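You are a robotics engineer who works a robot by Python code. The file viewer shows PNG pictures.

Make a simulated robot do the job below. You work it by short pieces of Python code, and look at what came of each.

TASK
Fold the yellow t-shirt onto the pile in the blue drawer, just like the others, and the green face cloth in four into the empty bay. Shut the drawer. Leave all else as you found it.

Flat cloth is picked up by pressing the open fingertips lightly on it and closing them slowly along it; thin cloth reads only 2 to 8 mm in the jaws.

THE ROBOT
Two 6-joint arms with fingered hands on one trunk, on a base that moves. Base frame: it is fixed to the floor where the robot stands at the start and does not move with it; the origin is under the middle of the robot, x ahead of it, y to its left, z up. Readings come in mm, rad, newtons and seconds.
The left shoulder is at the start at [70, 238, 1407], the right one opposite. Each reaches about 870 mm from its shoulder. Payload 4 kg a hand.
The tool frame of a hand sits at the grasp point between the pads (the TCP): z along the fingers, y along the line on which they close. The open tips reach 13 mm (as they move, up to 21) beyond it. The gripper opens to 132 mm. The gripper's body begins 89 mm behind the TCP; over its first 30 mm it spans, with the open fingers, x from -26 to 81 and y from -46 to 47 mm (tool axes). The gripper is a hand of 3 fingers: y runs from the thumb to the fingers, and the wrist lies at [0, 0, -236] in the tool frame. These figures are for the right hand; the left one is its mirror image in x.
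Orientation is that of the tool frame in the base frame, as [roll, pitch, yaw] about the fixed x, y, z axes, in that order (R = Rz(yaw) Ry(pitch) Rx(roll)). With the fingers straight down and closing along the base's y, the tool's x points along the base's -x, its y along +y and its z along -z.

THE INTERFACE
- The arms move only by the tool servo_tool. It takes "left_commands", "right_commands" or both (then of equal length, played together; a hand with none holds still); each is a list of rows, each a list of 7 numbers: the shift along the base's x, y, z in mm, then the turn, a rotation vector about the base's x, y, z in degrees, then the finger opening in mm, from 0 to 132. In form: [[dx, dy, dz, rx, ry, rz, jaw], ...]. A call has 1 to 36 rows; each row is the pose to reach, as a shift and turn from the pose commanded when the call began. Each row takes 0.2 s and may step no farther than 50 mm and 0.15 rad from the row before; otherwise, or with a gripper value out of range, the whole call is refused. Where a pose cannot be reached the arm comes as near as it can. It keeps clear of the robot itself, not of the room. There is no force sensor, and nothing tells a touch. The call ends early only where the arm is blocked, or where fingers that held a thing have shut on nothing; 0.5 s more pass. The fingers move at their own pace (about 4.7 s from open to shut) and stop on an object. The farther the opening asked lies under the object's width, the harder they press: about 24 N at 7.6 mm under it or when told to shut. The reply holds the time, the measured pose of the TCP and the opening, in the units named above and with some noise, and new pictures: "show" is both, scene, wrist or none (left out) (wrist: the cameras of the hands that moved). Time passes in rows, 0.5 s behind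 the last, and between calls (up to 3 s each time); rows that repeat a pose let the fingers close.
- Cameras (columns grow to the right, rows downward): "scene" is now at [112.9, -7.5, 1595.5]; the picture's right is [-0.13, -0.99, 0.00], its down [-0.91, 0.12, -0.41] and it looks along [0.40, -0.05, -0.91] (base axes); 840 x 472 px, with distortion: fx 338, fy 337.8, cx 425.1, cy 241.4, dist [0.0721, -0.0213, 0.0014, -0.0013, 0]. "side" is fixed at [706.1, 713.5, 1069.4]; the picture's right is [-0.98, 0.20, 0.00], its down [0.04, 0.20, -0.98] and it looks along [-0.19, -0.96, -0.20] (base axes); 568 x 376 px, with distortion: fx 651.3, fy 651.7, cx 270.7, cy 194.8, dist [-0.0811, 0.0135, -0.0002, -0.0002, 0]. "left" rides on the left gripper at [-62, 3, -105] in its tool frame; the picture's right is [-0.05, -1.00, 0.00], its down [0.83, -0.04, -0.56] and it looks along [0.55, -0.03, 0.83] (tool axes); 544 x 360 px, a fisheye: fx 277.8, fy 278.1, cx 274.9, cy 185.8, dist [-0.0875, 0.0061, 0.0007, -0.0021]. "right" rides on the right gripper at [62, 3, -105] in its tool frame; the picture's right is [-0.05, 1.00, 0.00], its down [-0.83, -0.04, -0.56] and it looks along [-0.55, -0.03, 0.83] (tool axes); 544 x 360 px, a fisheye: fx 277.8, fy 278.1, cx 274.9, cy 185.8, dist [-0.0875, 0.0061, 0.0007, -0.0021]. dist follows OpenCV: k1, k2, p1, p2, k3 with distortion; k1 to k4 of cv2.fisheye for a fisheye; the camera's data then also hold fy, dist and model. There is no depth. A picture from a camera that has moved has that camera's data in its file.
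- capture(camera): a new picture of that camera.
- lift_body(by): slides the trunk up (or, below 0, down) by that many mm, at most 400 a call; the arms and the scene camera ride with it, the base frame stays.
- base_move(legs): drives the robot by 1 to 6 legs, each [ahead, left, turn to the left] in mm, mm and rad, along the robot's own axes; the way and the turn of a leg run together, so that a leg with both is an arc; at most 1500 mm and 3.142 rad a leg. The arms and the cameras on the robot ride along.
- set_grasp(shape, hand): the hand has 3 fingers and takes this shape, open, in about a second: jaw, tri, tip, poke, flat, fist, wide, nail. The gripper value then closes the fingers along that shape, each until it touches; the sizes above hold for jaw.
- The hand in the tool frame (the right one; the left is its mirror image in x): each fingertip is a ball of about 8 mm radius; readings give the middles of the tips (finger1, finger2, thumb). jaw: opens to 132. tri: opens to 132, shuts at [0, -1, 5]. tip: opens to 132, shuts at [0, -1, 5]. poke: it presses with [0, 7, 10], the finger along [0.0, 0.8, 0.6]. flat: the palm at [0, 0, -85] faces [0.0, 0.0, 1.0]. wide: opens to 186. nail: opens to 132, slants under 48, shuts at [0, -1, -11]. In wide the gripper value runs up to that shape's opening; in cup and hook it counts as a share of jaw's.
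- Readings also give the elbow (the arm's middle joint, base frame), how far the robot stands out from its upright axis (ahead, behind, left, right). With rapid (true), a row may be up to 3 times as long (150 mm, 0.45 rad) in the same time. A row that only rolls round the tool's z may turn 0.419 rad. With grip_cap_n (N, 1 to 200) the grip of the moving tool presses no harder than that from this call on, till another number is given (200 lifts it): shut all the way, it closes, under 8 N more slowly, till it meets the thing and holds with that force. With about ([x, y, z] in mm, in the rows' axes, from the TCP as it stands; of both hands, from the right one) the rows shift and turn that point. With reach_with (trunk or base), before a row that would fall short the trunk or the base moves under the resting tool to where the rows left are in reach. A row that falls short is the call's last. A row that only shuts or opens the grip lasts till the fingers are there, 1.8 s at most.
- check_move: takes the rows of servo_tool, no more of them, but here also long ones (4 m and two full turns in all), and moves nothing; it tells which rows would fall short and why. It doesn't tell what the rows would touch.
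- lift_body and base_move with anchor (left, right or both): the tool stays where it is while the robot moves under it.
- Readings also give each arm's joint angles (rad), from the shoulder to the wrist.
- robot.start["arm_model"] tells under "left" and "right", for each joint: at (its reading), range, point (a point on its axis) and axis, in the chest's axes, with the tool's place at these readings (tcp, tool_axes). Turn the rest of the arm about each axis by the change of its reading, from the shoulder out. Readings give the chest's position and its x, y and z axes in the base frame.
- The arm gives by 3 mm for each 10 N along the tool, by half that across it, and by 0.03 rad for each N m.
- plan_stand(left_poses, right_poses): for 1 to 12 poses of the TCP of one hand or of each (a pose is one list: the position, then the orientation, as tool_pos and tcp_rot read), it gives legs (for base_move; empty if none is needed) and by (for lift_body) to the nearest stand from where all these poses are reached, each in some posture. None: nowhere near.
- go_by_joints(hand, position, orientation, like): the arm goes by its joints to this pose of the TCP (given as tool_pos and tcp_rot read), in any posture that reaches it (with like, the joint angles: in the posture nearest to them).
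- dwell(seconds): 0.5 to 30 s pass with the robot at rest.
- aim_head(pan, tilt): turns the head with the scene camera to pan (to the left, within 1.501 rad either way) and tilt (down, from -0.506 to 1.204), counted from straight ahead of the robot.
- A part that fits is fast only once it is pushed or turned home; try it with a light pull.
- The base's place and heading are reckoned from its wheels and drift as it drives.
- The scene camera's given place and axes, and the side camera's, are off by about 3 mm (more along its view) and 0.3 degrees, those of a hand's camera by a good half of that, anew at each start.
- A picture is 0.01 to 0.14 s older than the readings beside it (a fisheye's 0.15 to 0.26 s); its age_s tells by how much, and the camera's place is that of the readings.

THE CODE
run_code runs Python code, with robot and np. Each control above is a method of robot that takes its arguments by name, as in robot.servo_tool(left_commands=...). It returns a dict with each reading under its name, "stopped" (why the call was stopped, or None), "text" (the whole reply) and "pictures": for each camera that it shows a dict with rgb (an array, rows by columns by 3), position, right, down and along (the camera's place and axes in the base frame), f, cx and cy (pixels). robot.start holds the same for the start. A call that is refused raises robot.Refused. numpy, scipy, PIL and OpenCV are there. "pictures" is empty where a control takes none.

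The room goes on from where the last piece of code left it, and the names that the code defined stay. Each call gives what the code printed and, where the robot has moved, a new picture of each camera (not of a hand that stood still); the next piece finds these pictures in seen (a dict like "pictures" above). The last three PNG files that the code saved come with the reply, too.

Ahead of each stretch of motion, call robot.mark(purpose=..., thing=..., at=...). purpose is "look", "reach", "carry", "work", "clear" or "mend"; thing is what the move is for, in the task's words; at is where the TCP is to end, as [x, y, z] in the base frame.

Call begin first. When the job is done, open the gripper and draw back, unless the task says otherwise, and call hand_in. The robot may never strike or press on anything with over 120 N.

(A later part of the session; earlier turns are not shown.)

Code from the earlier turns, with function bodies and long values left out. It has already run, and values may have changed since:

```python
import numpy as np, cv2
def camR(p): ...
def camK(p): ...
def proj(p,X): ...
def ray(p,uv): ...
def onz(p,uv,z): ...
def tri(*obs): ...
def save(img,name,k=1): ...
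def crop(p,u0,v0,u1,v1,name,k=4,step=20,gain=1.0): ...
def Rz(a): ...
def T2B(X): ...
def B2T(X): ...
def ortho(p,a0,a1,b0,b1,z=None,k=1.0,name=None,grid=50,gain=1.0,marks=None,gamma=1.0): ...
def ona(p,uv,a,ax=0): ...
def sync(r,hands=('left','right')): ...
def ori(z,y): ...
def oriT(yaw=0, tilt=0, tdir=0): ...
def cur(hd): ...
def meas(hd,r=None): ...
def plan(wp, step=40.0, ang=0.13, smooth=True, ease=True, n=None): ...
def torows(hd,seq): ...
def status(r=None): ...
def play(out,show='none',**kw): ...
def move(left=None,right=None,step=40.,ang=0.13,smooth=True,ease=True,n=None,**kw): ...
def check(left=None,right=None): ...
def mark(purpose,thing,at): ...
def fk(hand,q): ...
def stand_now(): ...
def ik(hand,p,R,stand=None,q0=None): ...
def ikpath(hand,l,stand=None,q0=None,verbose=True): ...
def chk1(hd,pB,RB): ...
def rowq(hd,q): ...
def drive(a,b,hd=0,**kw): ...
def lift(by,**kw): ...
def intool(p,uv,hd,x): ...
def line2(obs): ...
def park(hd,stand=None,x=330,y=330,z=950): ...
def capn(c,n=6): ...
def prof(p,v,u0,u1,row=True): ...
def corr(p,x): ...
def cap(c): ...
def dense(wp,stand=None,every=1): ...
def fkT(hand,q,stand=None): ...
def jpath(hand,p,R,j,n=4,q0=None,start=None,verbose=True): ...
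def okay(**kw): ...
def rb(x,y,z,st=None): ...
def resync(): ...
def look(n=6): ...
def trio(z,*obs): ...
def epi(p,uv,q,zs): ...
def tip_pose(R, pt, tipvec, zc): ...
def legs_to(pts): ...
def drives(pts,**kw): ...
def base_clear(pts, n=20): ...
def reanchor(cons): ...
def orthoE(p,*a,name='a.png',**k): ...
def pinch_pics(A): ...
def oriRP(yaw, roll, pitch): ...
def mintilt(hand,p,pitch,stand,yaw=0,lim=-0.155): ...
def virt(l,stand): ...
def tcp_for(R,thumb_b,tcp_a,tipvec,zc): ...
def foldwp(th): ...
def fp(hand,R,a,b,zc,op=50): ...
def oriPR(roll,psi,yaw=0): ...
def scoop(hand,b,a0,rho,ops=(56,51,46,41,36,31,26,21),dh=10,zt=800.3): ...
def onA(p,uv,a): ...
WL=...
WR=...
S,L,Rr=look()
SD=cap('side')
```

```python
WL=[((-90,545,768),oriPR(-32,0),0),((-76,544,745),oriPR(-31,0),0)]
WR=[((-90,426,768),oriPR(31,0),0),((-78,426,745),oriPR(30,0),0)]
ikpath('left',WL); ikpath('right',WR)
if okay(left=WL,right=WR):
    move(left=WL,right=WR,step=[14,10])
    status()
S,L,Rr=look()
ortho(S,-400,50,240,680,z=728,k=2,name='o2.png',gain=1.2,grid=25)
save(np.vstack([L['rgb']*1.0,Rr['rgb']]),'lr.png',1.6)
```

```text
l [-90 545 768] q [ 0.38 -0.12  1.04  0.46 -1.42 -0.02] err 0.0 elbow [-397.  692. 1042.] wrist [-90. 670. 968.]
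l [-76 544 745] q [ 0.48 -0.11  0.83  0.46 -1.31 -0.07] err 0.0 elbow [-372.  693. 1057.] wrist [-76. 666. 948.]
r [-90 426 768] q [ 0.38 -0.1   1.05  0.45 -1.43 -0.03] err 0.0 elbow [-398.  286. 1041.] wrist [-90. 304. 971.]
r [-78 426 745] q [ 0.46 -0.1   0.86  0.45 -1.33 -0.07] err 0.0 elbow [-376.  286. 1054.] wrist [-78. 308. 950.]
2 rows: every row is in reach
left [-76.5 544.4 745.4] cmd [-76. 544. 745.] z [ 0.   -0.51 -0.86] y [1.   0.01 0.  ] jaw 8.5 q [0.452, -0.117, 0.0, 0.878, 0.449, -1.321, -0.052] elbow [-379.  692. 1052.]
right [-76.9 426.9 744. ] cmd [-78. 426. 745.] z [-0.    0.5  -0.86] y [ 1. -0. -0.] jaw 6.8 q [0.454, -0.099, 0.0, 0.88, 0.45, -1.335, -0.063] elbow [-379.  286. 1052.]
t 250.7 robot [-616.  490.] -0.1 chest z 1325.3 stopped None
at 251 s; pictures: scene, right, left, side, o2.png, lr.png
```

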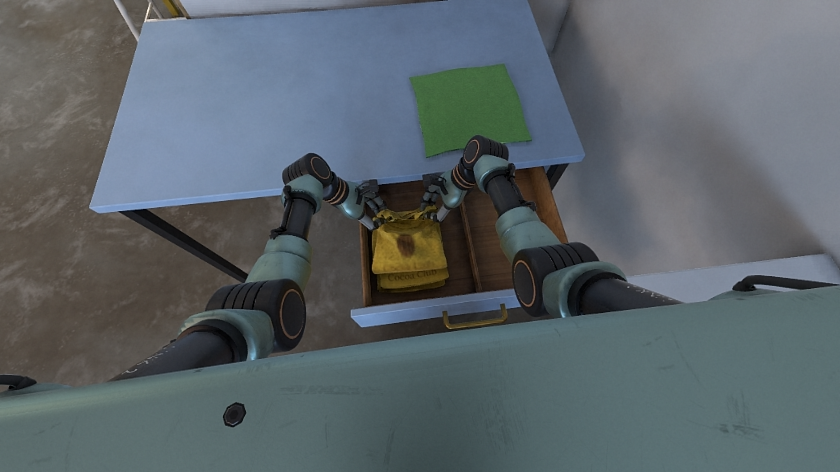

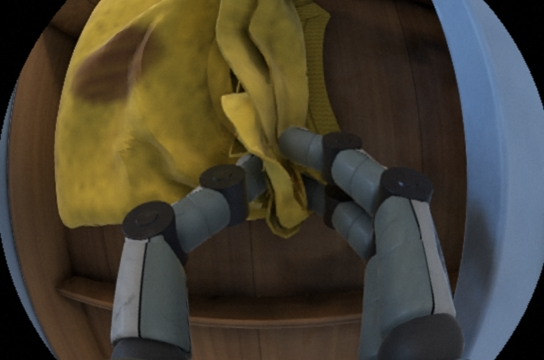

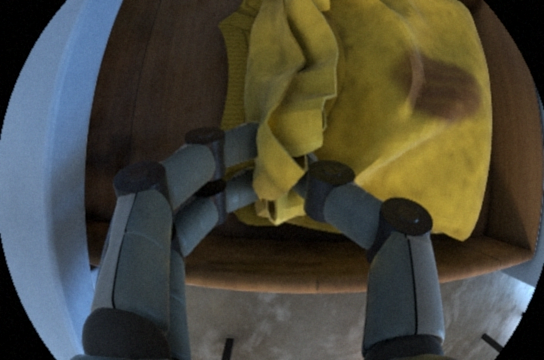

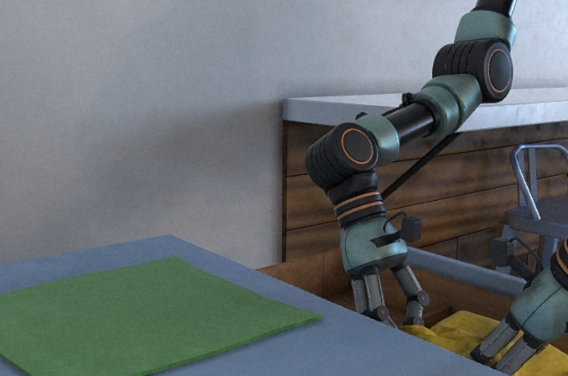

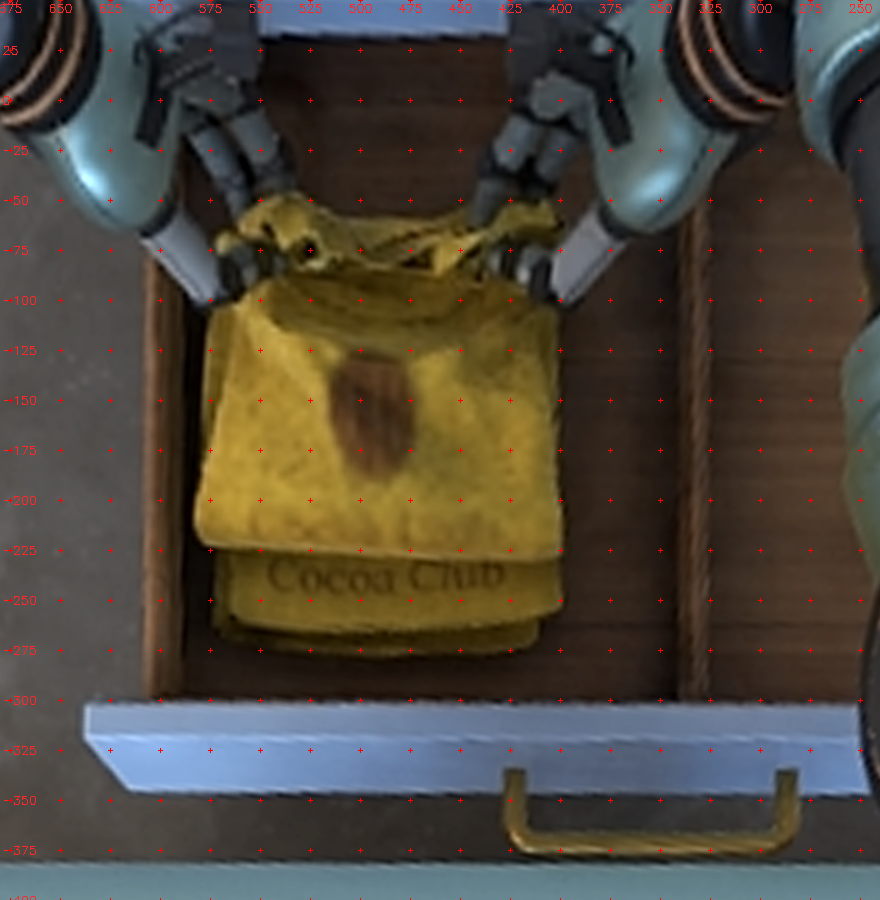

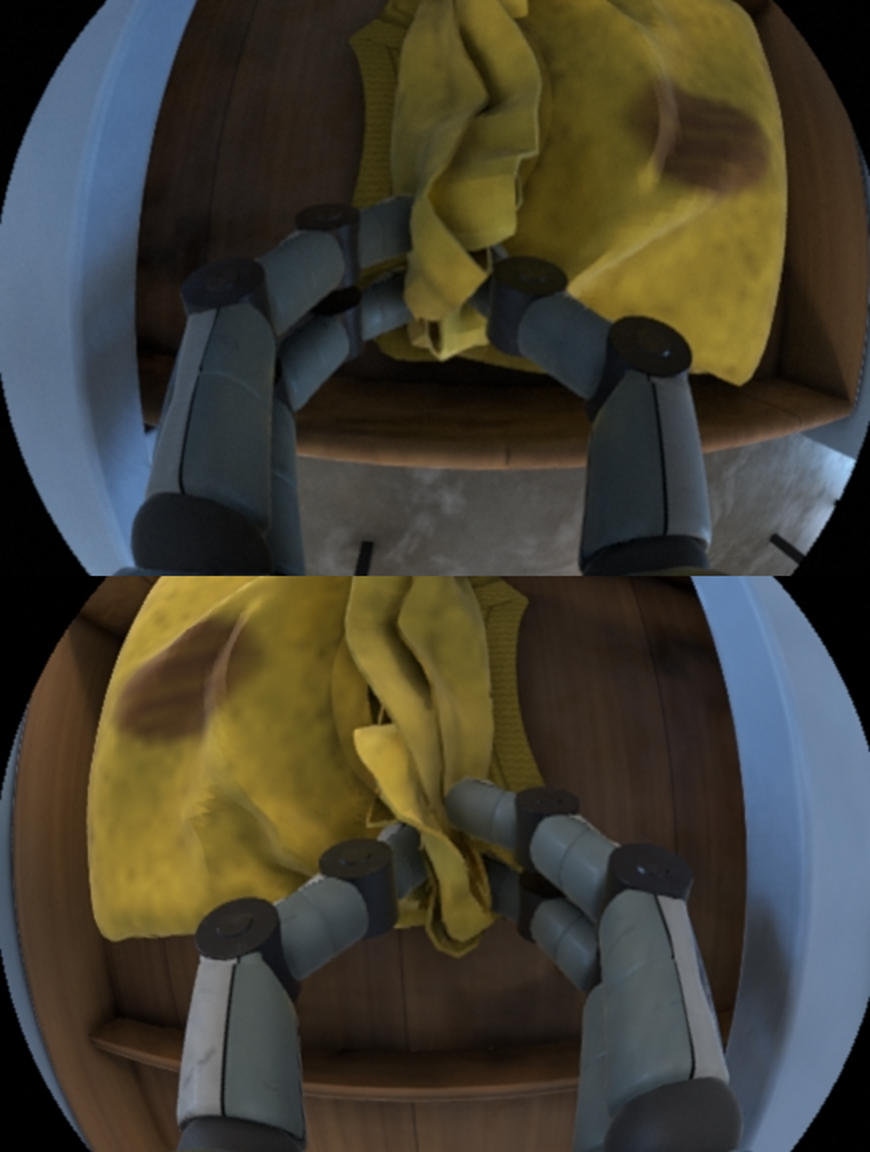

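```python
def pr(a,z,rl,rr,p,bl=542,br=424): return ((a,bl,z),oriPR(-rl,p),0),((a,br,z),oriPR(rr,p),0)
W=[pr(-105,795,34,32,0),pr(-160,860,39,35,0),pr(-220,894,42,37,0),pr(-252,896,43,38,0),pr(-254,881,43,38,0),pr(-215,858,41,36,0),pr(-168,823,38,34,0),pr(-138,788,35,32,0)]
WL=[w[0] for w in W]; WR=[w[1] for w in W]
ikpath('left',WL); ikpath('right',WR)
if okay(left=WL,right=WR):
    mark('mend','yellow t-shirt',(-107,543,745))
    move(left=WL[:4],right=WR[:4],step=[24,26,24,14])
    move(left=WL[4:],right=WR[4:],step=[10,18,20,18])
    status()
S,L,Rr=look()
ortho(S,-400,50,240,680,z=725,k=2,name='o2.png',gain=1.2,grid=25)
save(np.vstack([L['rgb']*1.0,Rr['rgb']]),'lr.png',1.6)
```

```text
l [-105  542  795] q [ 0.31 -0.12  1.22  0.48 -1.52  0.01] err 0.0 elbow [-419.  691. 1032.] wrist [-105.  674.  991.]
l [-160  542  860] q [ 0.12 -0.12  1.64  0.57 -1.72  0.11] err 0.0 elbow [-475.  692. 1014.] wrist [-160.  691. 1044.]
l [-220  542  894] q [-0.05 -0.12  1.92  0.63 -1.82  0.17] err 0.0 elbow [-530.  691. 1007.] wrist [-220.  700. 1070.]
l [-252  542  896] q [-0.15 -0.12  2.01  0.65 -1.82  0.16] err 0.0 elbow [-563.  690. 1007.] wrist [-252.  703. 1069.]
l [-254  542  881] q [-0.17 -0.12  1.98  0.65 -1.78  0.13] err 0.0 elbow [-567.  692. 1007.] wrist [-254.  703. 1054.]
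l [-215  542  858] q [-0.05 -0.12  1.81  0.61 -1.73  0.1 ] err 0.0 elbow [-530.  692. 1006.] wrist [-215.  697. 1036.]
l [-168  542  823] q [ 0.09 -0.12  1.56  0.55 -1.64  0.05] err 0.0 elbow [-485.  692. 1012.] wrist [-168.  688. 1009.]
l [-138  542  788] q [ 0.2  -0.12  1.34  0.49 -1.53  0.01] err 0.0 elbow [-452.  690. 1020.] wrist [-138.  678.  982.]
r [-105  424  795] q [ 0.31 -0.1   1.24  0.46 -1.54  0.02] err 0.0 elbow [-420.  286. 1031.] wrist [-105.  299.  995.]
r [-160  424  860] q [ 0.13 -0.11  1.66  0.51 -1.76  0.12] err 0.0 elbow [-474.  289. 1014.] wrist [-160.  288. 1054.]
r [-220  424  894] q [-0.04 -0.12  1.95  0.55 -1.87  0.17] err 0.0 elbow [-527.  293. 1007.] wrist [-220.  282. 1083.]
r [-252  424  896] q [-0.14 -0.12  2.05  0.57 -1.87  0.17] err 0.0 elbow [-559.  293. 1007.] wrist [-252.  278. 1082.]
r [-254  424  881] q [-0.16 -0.12  2.01  0.57 -1.83  0.14] err 0.0 elbow [-565.  291. 1007.] wrist [-254.  278. 1067.]
r [-215  424  858] q [-0.04 -0.12  1.84  0.52 -1.78  0.11] err 0.0 elbow [-529.  292. 1007.] wrist [-215.  285. 1049.]
r [-168  424  823] q [ 0.09 -0.11  1.59  0.49 -1.67  0.06] err 0.0 elbow [-485.  290. 1012.] wrist [-168.  292. 1019.]
r [-138  424  788] q [ 0.2  -0.11  1.37  0.45 -1.56  0.02] err 0.0 elbow [-453.  289. 1019.] wrist [-138.  299.  988.]
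12 rows: every row is in reach
left [-138.9  542.   788.4] cmd [-138.  542.  788.] z [-0.   -0.58 -0.82] y [ 1. -0.  0.] jaw 7.2 q [0.188, -0.124, 0.0, 1.361, 0.494, -1.536, 0.007] elbow [-456.  690. 1019.]
right [-137.3  424.7  788.1] cmd [-138.  424.  788.] z [ 0.    0.53 -0.85] y [1. 0. 0.] jaw 6.1 q [0.194, -0.108, 0.0, 1.377, 0.457, -1.559, 0.01] elbow [-455.  289. 1019.]
t 256.3 robot [-616.  490.] -0.1 chest z 1325.3 stopped None
at 256 s; pictures: scene, right, left, side, o2.png, lr.png
```

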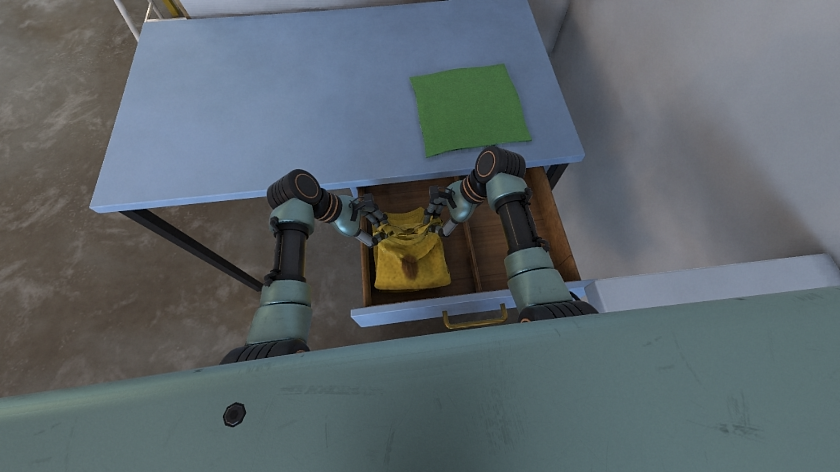

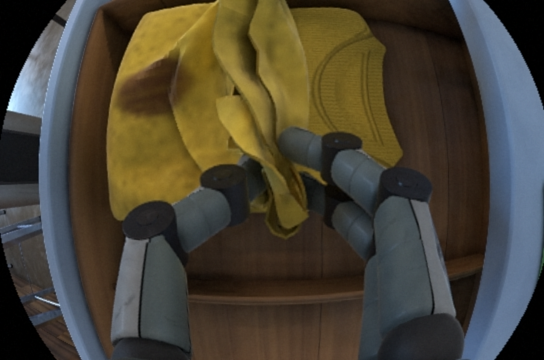

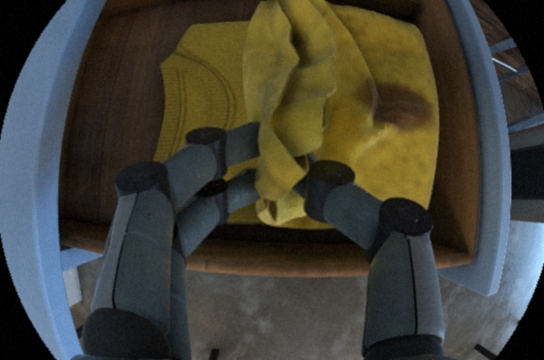

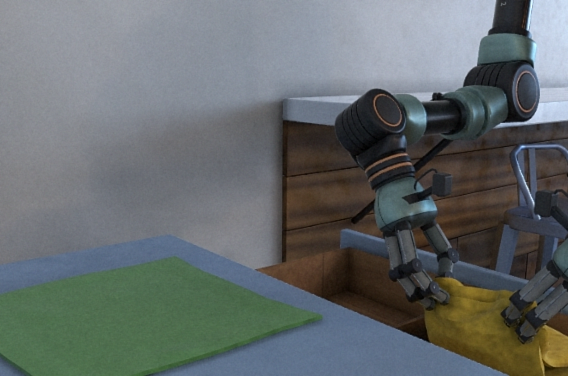

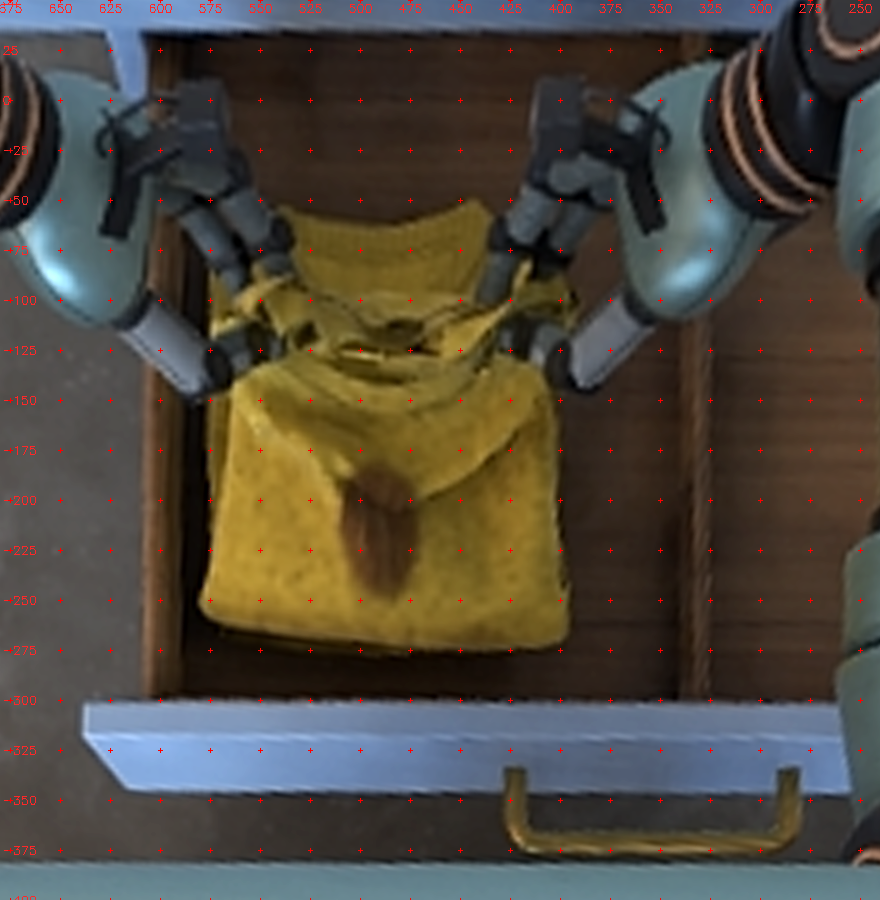

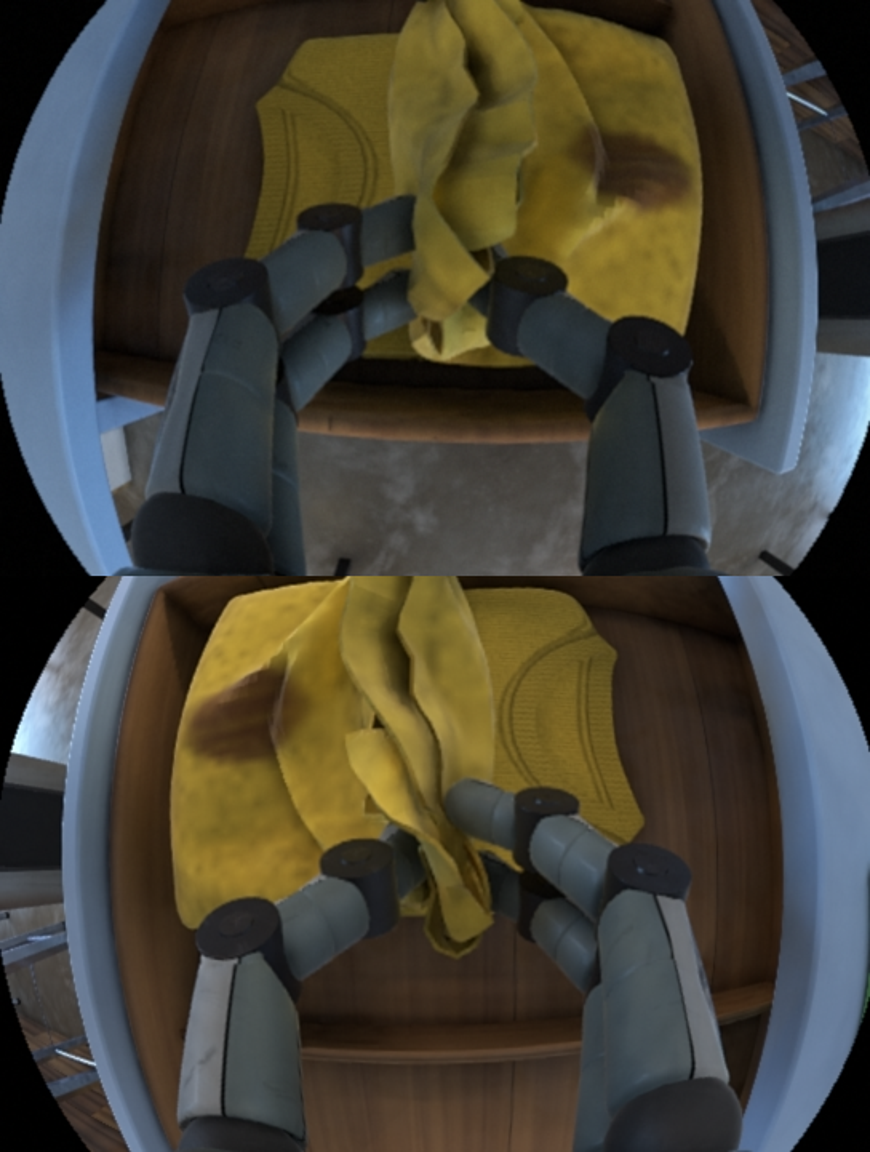

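```python
WL=[((-120,543,764),oriPR(-32,-4),0),((-108,544,744),oriPR(-29,-9),0)]
WR=[((-117,425,764),oriPR(30,-4),0),((-103,426,744),oriPR(28,-9),0)]
ikpath('left',WL); ikpath('right',WR)
if okay(left=WL,right=WR):
    mark('carry','yellow t-shirt',WL[-1][0])
    move(left=WL,right=WR,step=[14,10])
    status()
S,L,Rr=look()
ortho(S,-400,50,240,680,z=728,k=2,name='o2.png',gain=1.2,grid=25)
save(np.vstack([L['rgb']*1.0,Rr['rgb']]),'lr.png',1.6)
```

```text
l [-120  543  764] q [ 0.33 -0.12  1.11  0.44 -1.49  0.02] err 0.0 elbow [-414.  690. 1035.] wrist [-106.  668.  964.]
l [-108  544  744] q [ 0.48 -0.13  0.82  0.41 -1.44  0.03] err 0.0 elbow [-371.  689. 1058.] wrist [-76. 659. 948.]
r [-117  425  764] q [ 0.34 -0.11  1.11  0.42 -1.5   0.02] err 0.0 elbow [-412.  289. 1035.] wrist [-103.  307.  968.]
r [-103  426  744] q [ 0.5  -0.11  0.8   0.4  -1.44  0.02] err 0.0 elbow [-366.  289. 1061.] wrist [-70. 315. 950.]
2 rows: every row is in reach
left [-108.4  544.5  744.5] cmd [-108.  544.  744.] z [-0.13 -0.48 -0.87] y [ 0.99  0.   -0.15] jaw 7.2 q [0.456, -0.131, 0.0, 0.874, 0.398, -1.452, 0.035] elbow [-379.  689. 1054.]
right [-102.5  426.7  744. ] cmd [-103.  426.  744.] z [-0.14  0.47 -0.87] y [ 0.99  0.   -0.16] jaw 6.1 q [0.494, -0.112, 0.0, 0.82, 0.401, -1.454, 0.019] elbow [-368.  290. 1059.]
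t 258.0 robot [-616.  490.] -0.1 chest z 1325.3 stopped None
at 258 s; pictures: scene, right, left, side, o2.png, lr.png
```

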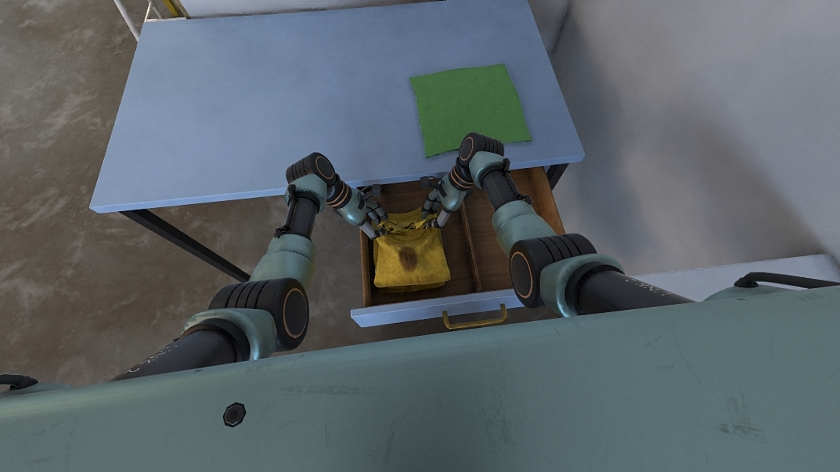

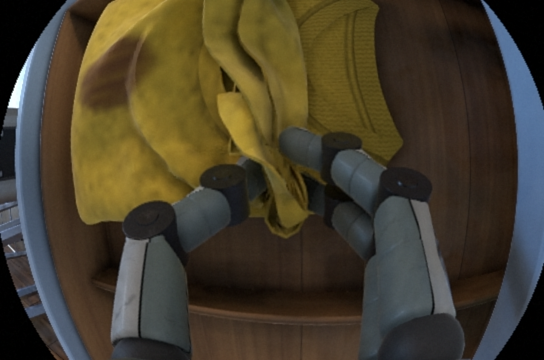

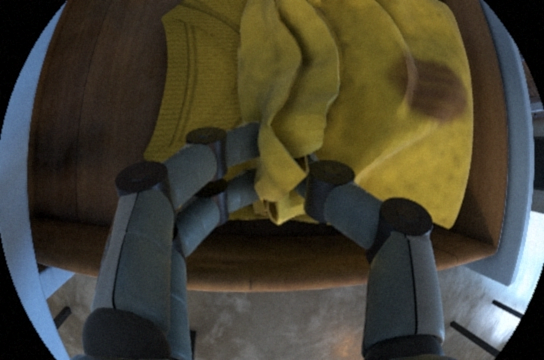

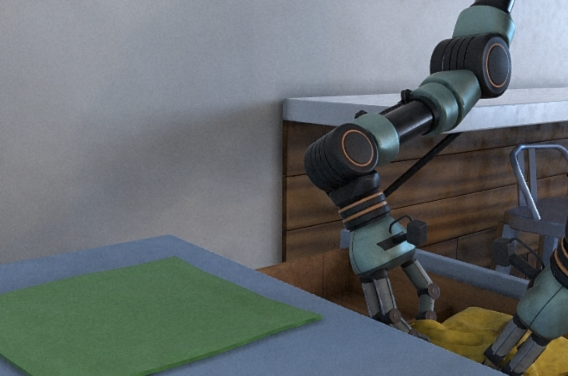

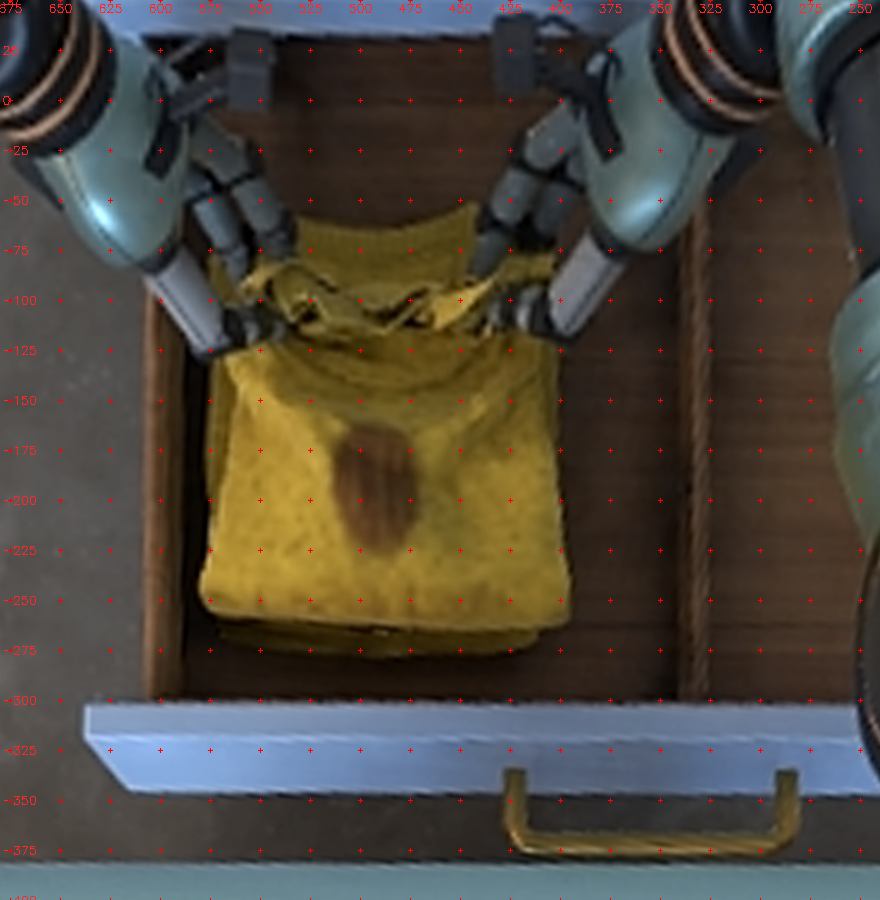

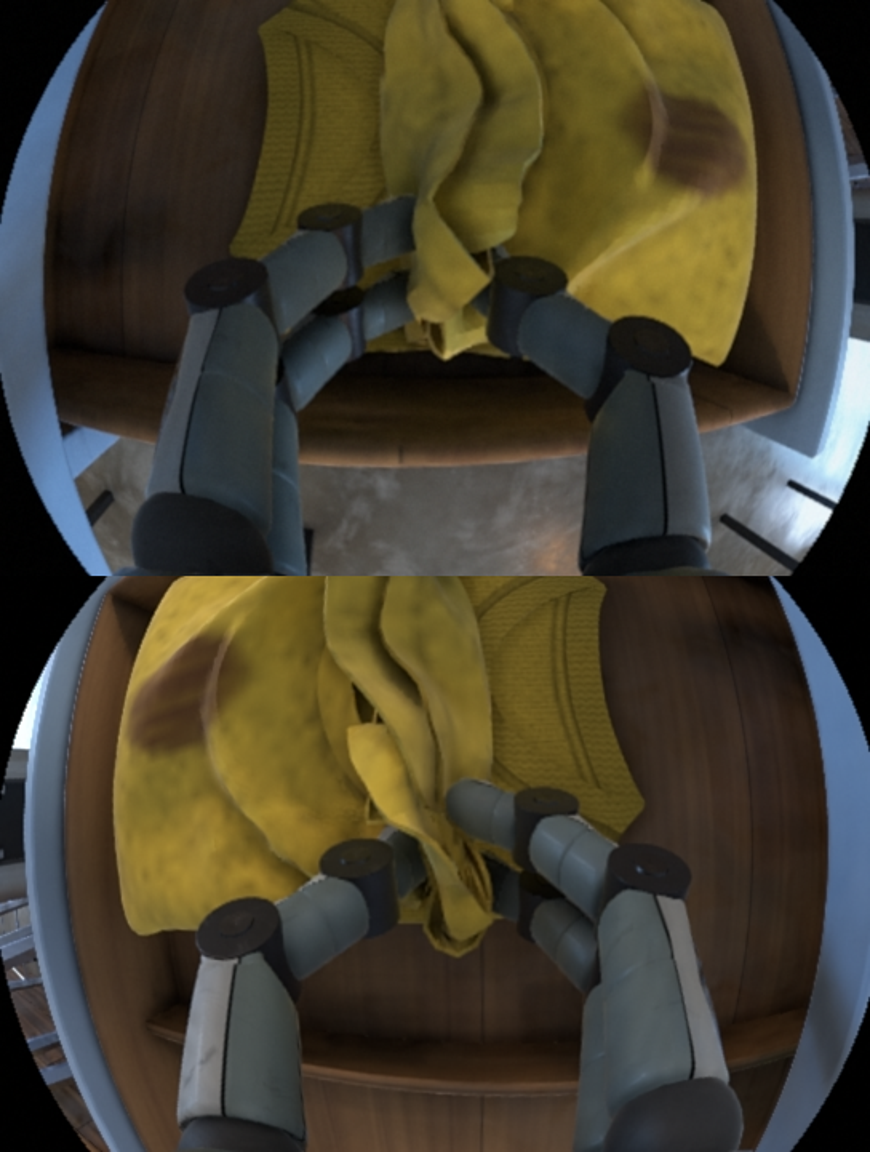

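```python
WL=[((-101,544,743),oriPR(-29,-4),20),((-92,544,743),oriPR(-29,4),34),((-82,544,744),oriPR(-29,14),40),((-74,543,745),oriPR(-30,20),40),((-82,545,790),oriPR(-33,14),40)]
WR=[((-96,426,743),oriPR(28,-4),20),((-88,426,743),oriPR(28,4),34),((-79,426,744),oriPR(28,14),40),((-72,427,745),oriPR(28,20),40),((-82,425,790),oriPR(31,14),40)]
ikpath('left',WL); ikpath('right',WR)
if okay(left=WL,right=WR):
    mark('clear','yellow t-shirt',WL[-1][0])
    move(left=WL,right=WR,step=[6,7,8,8,18],ang=0.1)
    status()
S,L,Rr=look()
ortho(S,-400,50,240,680,z=728,k=2,name='o2.png',gain=1.2,grid=25)
save(np.vstack([L['rgb']*1.0,Rr['rgb']]),'lr.png',1.6)
save(np.hstack([ortho(c,-290,-10,370,610,z=725,k=2.4,gain=1.4,grid=25) for c in (L,Rr)]),'o1.png')
```

```text
l [-101  544  743] q [ 0.43 -0.13  0.91  0.4  -1.39 -0.  ] err 0.0 elbow [-386.  688. 1049.] wrist [-87. 659. 949.]
l [-92 544 743] q [ 0.34 -0.14  1.03  0.39 -1.31 -0.06] err 0.0 elbow [-410.  685. 1037.] wrist [-106.  659.  949.]
l [-82 544 744] q [ 0.25 -0.15  1.15  0.39 -1.18 -0.15] err 0.0 elbow [-437.  682. 1026.] wrist [-132.  659.  945.]
l [-74 543 745] q [ 0.21 -0.15  1.18  0.43 -1.09 -0.23] err 0.0 elbow [-449.  683. 1022.] wrist [-144.  661.  937.]
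l [-82 545 790] q [ 0.23 -0.13  1.31  0.46 -1.32 -0.13] err 0.0 elbow [-444.  689. 1023.] wrist [-130.  674.  982.]
r [-96 426 743] q [ 0.44 -0.11  0.89  0.4  -1.4  -0.01] err 0.0 elbow [-381.  290. 1051.] wrist [-81. 315. 951.]
r [-88 426 743] q [ 0.35 -0.12  1.03  0.39 -1.32 -0.07] err 0.0 elbow [-406.  293. 1038.] wrist [-103.  315.  951.]
r [-79 426 744] q [ 0.25 -0.13  1.15  0.39 -1.19 -0.15] err 0.0 elbow [-436.  295. 1026.] wrist [-130.  315.  947.]
r [-72 427 745] q [ 0.21 -0.13  1.19  0.4  -1.1  -0.21] err 0.0 elbow [-449.  297. 1022.] wrist [-143.  316.  941.]
r [-82 425 790] q [ 0.22 -0.12  1.33  0.44 -1.33 -0.11] err 0.0 elbow [-446.  291. 1022.] wrist [-131.  303.  987.]
7 rows: every row is in reach
left [-82.8 546.3 790.2] cmd [-82. 545. 790.] z [ 0.21 -0.54 -0.81] y [0.97 0.   0.25] jaw 40.0 q [0.211, -0.129, 0.0, 1.333, 0.461, -1.319, -0.124] elbow [-449.  688. 1021.]
right [-81.1 425.5 789.5] cmd [-82. 425. 790.] z [ 0.21  0.52 -0.83] y [ 0.97 -0.    0.24] jaw 40.4 q [0.22, -0.117, 0.0, 1.337, 0.438, -1.337, -0.11] elbow [-447.  292. 1022.]
t 260.9 robot [-616.  490.] -0.1 chest z 1325.3 stopped None
at 261 s; pictures: scene, right, left, side, o2.png, lr.png, o1.png
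```

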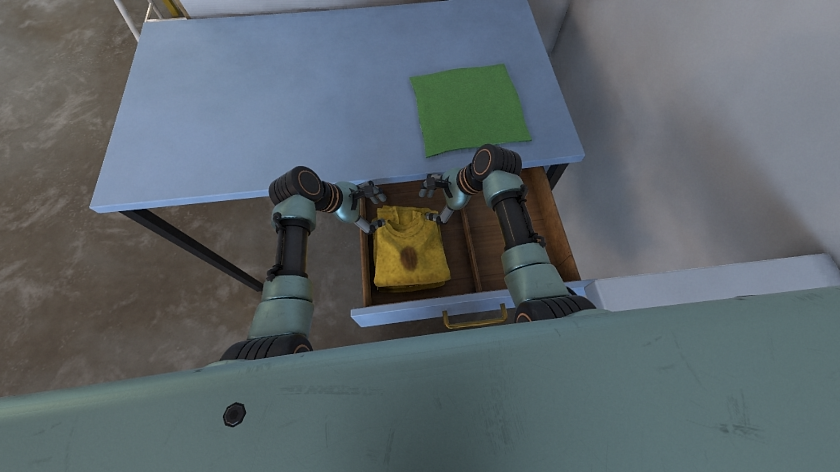

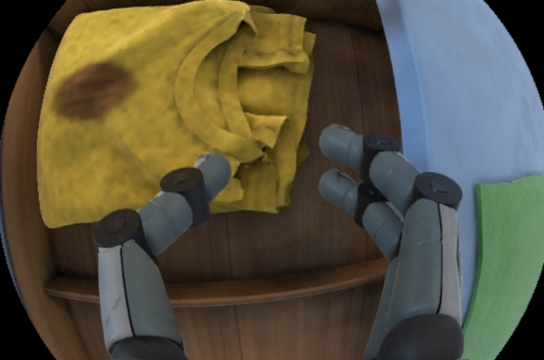

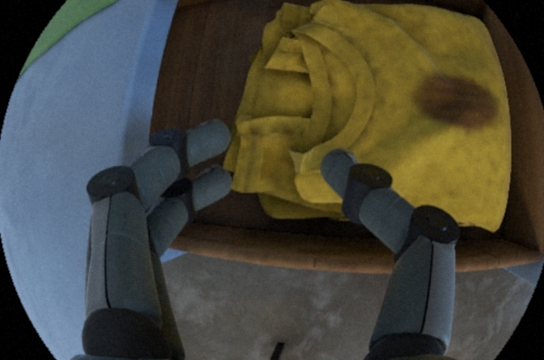

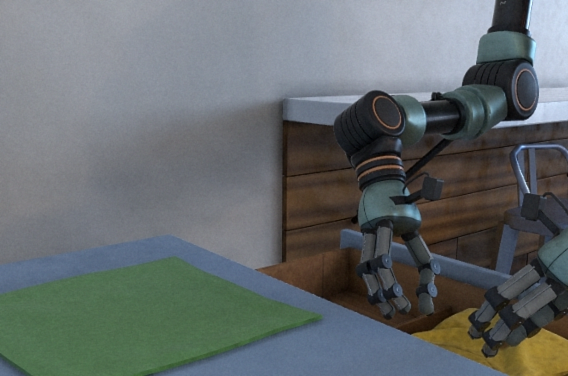

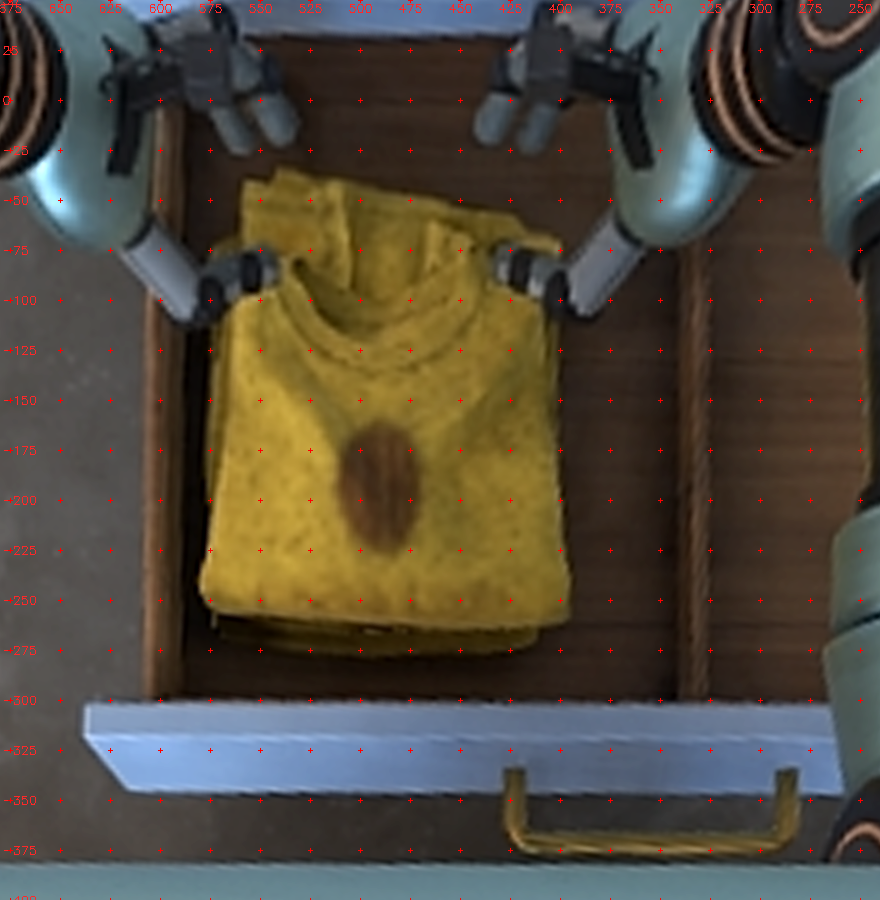

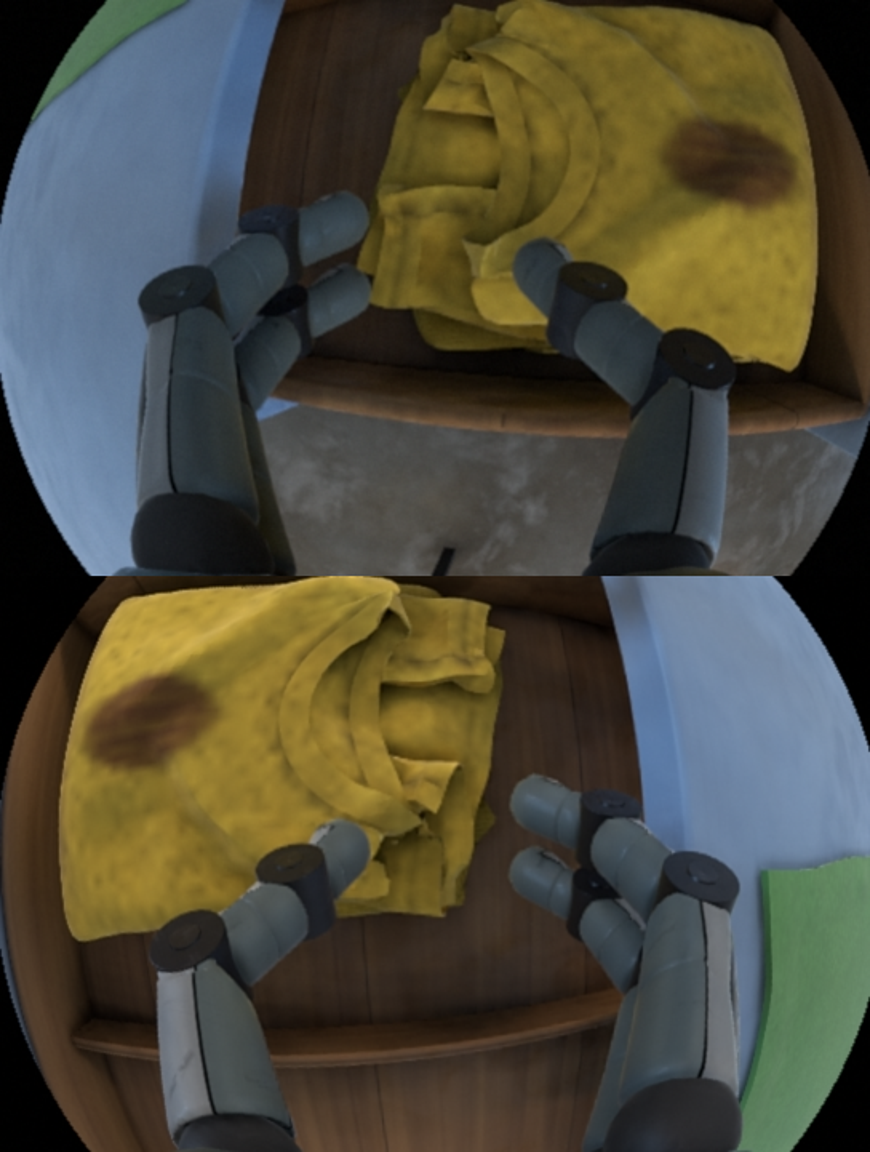

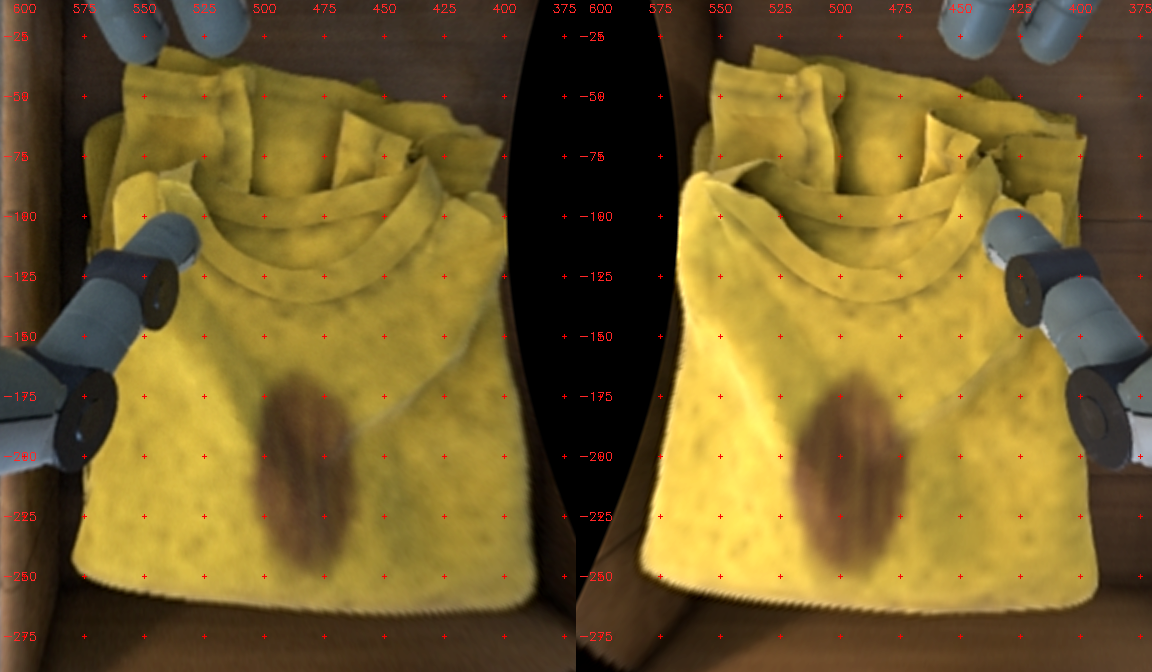

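```python
from scipy.ndimage import gaussian_filter, median_filter
def hmap(cams,a0,a1,b0,b1,zs,k=1.0,sig=5):
    best=None
    sc=[]
    for z in zs:
        I=[]
        for c in cams:
            g=ortho(c,a0,a1,b0,b1,z=z,k=k,grid=0).astype(float).sum(2); g=np.log(g+30)
            g=gaussian_filter(g,0.7*k)-gaussian_filter(g,4*k); I.append(g)
        n=gaussian_filter(I[0]*I[1],sig*k)/np.sqrt(gaussian_filter(I[0]**2,sig*k)*gaussian_filter(I[1]**2,sig*k)+1e-9)
        sc.append(n)
    sc=np.array(sc); return np.array(zs)[sc.argmax(0)],sc.max(0)
S,L,Rr=look()
Z,Q=hmap((L,Rr),-270,-20,390,590,np.arange(690,765,1.5))
print('      ',' '.join('%4d'%b for b in range(570,399,-10)))
for a in range(-30,-261,-10):
    print('%5d '%a,' '.join(('%4d'%Z[-20-a,590-b] if Q[-20-a,590-b]>0.55 else '   .') for b in range(570,399,-10)))
save(np.hstack([ortho(c,-170,-20,380,600,z=730,k=3.2,gain=1.4,grid=25) for c in (L,Rr)]),'o1.png')
```

```text
570  560  550  540  530  520  510  500  490  480  470  460  450  440  430  420  410  400
  -30   736  738    .  714  712    .  724  708  706  705  708  708    .  720  694    .    .    .
  -40   717  717  717  714  717  721  724  712  709  706  709  711  711  711  712  714    .    .
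  -50   742  718  718  720  720  723  724    .  714  714  720    .    .  715  718  718  715  714
  -60     .  741  718  720  721  723  723  723  720  718  720  724  726  727  721  717  715  715
  -70   703  724    .    .    .  721  721  720  717  717  718  718  729  730    .    .  717    .
  -80     .    .    .    .    .    .  720  718  715  717  718    .  732  732  732    .    .  727
  -90   714  730  735  741  741    .  718  718  714  718  718    .    .    .  735    .    .  727
 -100   717  730    .    .    .  727  726  717  715  720  721  733  736  739  736    .    .  727
 -110   717    .    .    .  727  726  726  720  717  721  727  733  736    .    .    .    .  727
 -120   715    .    .  763    .  727  726  726  726  729  730  735  736  762  762    .    .    .
 -130   714    .    .  762  762  729  729  729  730  732  732  733  735  760  763    .    .    .
 -140     .    .    .    .    .  730  729  730  730  732  733  733  738    .    .    .    .    .
 -150     .    .    .    .  741  732  730  730  732  733  735  736  744  744    .    .    .    .
 -160     .    .  736  738  739  741  736  733  733  736  738  742  744  745    .  735    .    .
 -170   748  736  736  736  739  744  739  736  736  739  741  742  739  738  736  741  741  747
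 -180   747  738  738  736  739  745  745  739  738  741  741  738  736  736  738  739  741  747
 -190     .  735  735  736  741  744  745  744  739  739  738  736  735  736  738  738  738  736
 -200     .  732  733  736  741  744  745  745  744  739  738  738  735  735  736  738  735  735
 -210   727  729  735  738  741  742  744  745  745  741  741  741  738  736  738  739  735  735
 -220   730  730  736  738  741  742  744  745  745  742  742  742  763  738  741    .  733  735
 -230   730  730  738  739  741  744  744  745  745  744  744  744  763  741  741    .  733  733
 -240   729  730  733  736  736  739  741  741  742  742  742  742  759  741  741  738  733  733
 -250   729  730  733  733  735  739  736  735  735  738  739  739  751  747  738  736  733  733
 -260   727  729  730  733  735  736  733  732  735  735  735  733  723  738  738  736  736  735
at 261 s; pictures: o1.png
```

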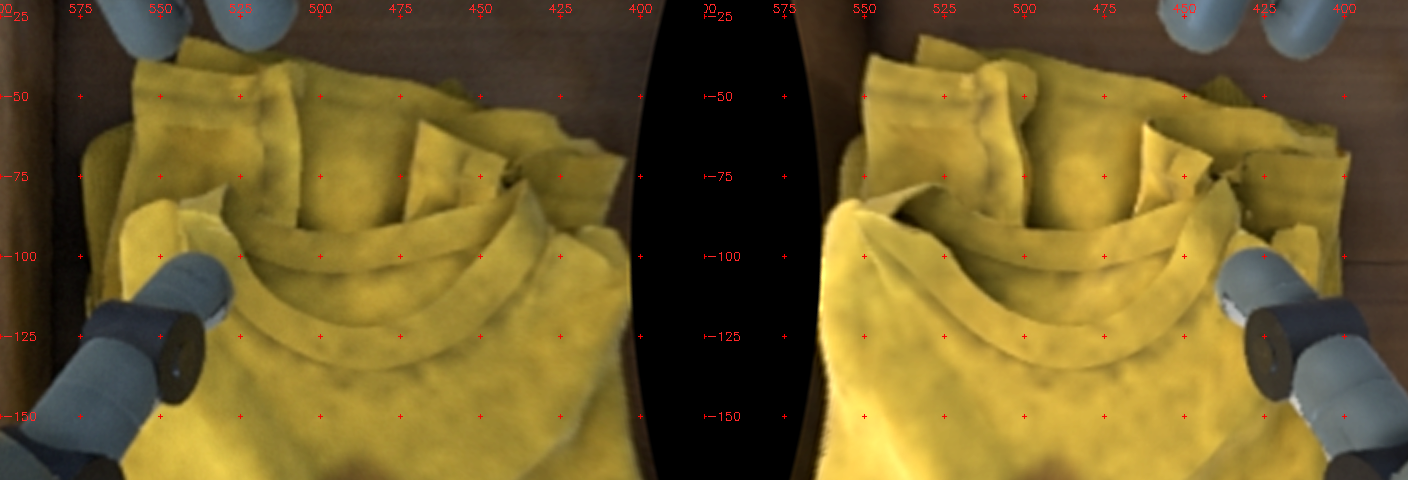

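```python
def fclose(hand,R,a,b,zc,ops):
    s=12 if hand=='left' else -12
    return [(tip_pose(R,(a,b),[s,op/2+8,5],zc),R,op) for op in ops]
RL=oriPR(-28,0); RR_=oriPR(26,0)
cL=fclose('left',RL,-71,550,720,(35,30,25,20,15,9)); cR=fclose('right',RR_,-72,409,717.5,(36,31,26,21,15,9))
for hd,s in (('left',cL),('right',cR)):
    for p,R,op in (s[0],s[-1]):
        d=op/2+8; print(hd[0],p.round(1),op,[(p+R@np.array(v,float)-[0,0,8]).round(0).tolist() for v in ([12,d,5],[-12,d,5],[0,-d,4])])
aL=[(cL[0][0]+[2,2,22],RL,35),cL[0]]; aR=[(cR[0][0]+[2,-1,24],RR_,36),cR[0]]
ikpath('left',aL+cL[-1:]); ikpath('right',aR+cR[-1:])
if okay(left=aL+cL[1:],right=aR+cR[1:]):
    mark('reach','yellow t-shirt',cL[0][0])
    move(left=aL,right=aR,step=[16,9])
    status()
S,L,Rr=look()
save(np.vstack([np.clip(L['rgb']*1.4,0,255),Rr['rgb']]),'lr.png',1.6)
```

```text
l [-96.5 541.8 738. ] 35 [[-71.0, 550.0, 720.0], [-71.0, 529.0, 731.0], [-122.0, 540.0, 727.0]]
l [-83.5 541.8 738. ] 9 [[-71.0, 550.0, 720.0], [-71.0, 529.0, 731.0], [-96.0, 540.0, 727.0]]
r [-98.  417.6 735.3] 36 [[-72.0, 431.0, 728.0], [-72.0, 409.0, 718.0], [-124.0, 419.0, 724.0]]
r [-84.5 417.6 735.3] 9 [[-72.0, 431.0, 728.0], [-72.0, 409.0, 718.0], [-97.0, 419.0, 724.0]]
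l [-94. 544. 760.] q [ 0.37 -0.15  1.05  0.35 -1.41  0.  ] err 0.0 elbow [-402.  682. 1042.] wrist [-94. 655. 969.]
l [-96. 542. 738.] q [ 0.39 -0.15  0.95  0.36 -1.34 -0.03] err 0.0 elbow [-397.  683. 1044.] wrist [-96. 653. 947.]
l [-84. 542. 738.] q [ 0.45 -0.14  0.87  0.38 -1.31 -0.04] err 0.0 elbow [-380.  685. 1053.] wrist [-83. 653. 947.]
r [-96. 417. 759.] q [ 0.36 -0.12  1.09  0.34 -1.44 -0.  ] err 0.0 elbow [-405.  293. 1039.] wrist [-96. 313. 972.]
r [-98. 418. 735.] q [ 0.38 -0.12  0.98  0.35 -1.36 -0.03] err 0.0 elbow [-400.  291. 1041.] wrist [-98. 314. 948.]
r [-84. 418. 735.] q [ 0.44 -0.11  0.89  0.36 -1.33 -0.04] err 0.0 elbow [-383.  290. 1050.] wrist [-85. 314. 948.]
4 rows: every row is in reach
left [-96.8 542.6 738.1] cmd [-96.5 541.8 738. ] z [ 0.01 -0.47 -0.88] y [1.   0.   0.01] jaw 34.6 q [0.368, -0.148, 0.0, 0.997, 0.354, -1.346, -0.023] elbow [-403.  682. 1041.]
right [-97.1 418.3 734.4] cmd [-98.  417.6 735.3] z [-0.01  0.44 -0.9 ] y [ 1.    0.   -0.01] jaw 34.5 q [0.375, -0.117, 0.0, 0.991, 0.356, -1.365, -0.033] elbow [-401.  292. 1040.]
t 262.5 robot [-616.  490.] -0.1 chest z 1325.3 stopped None
at 263 s; pictures: scene, right, left, side, lr.png
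```

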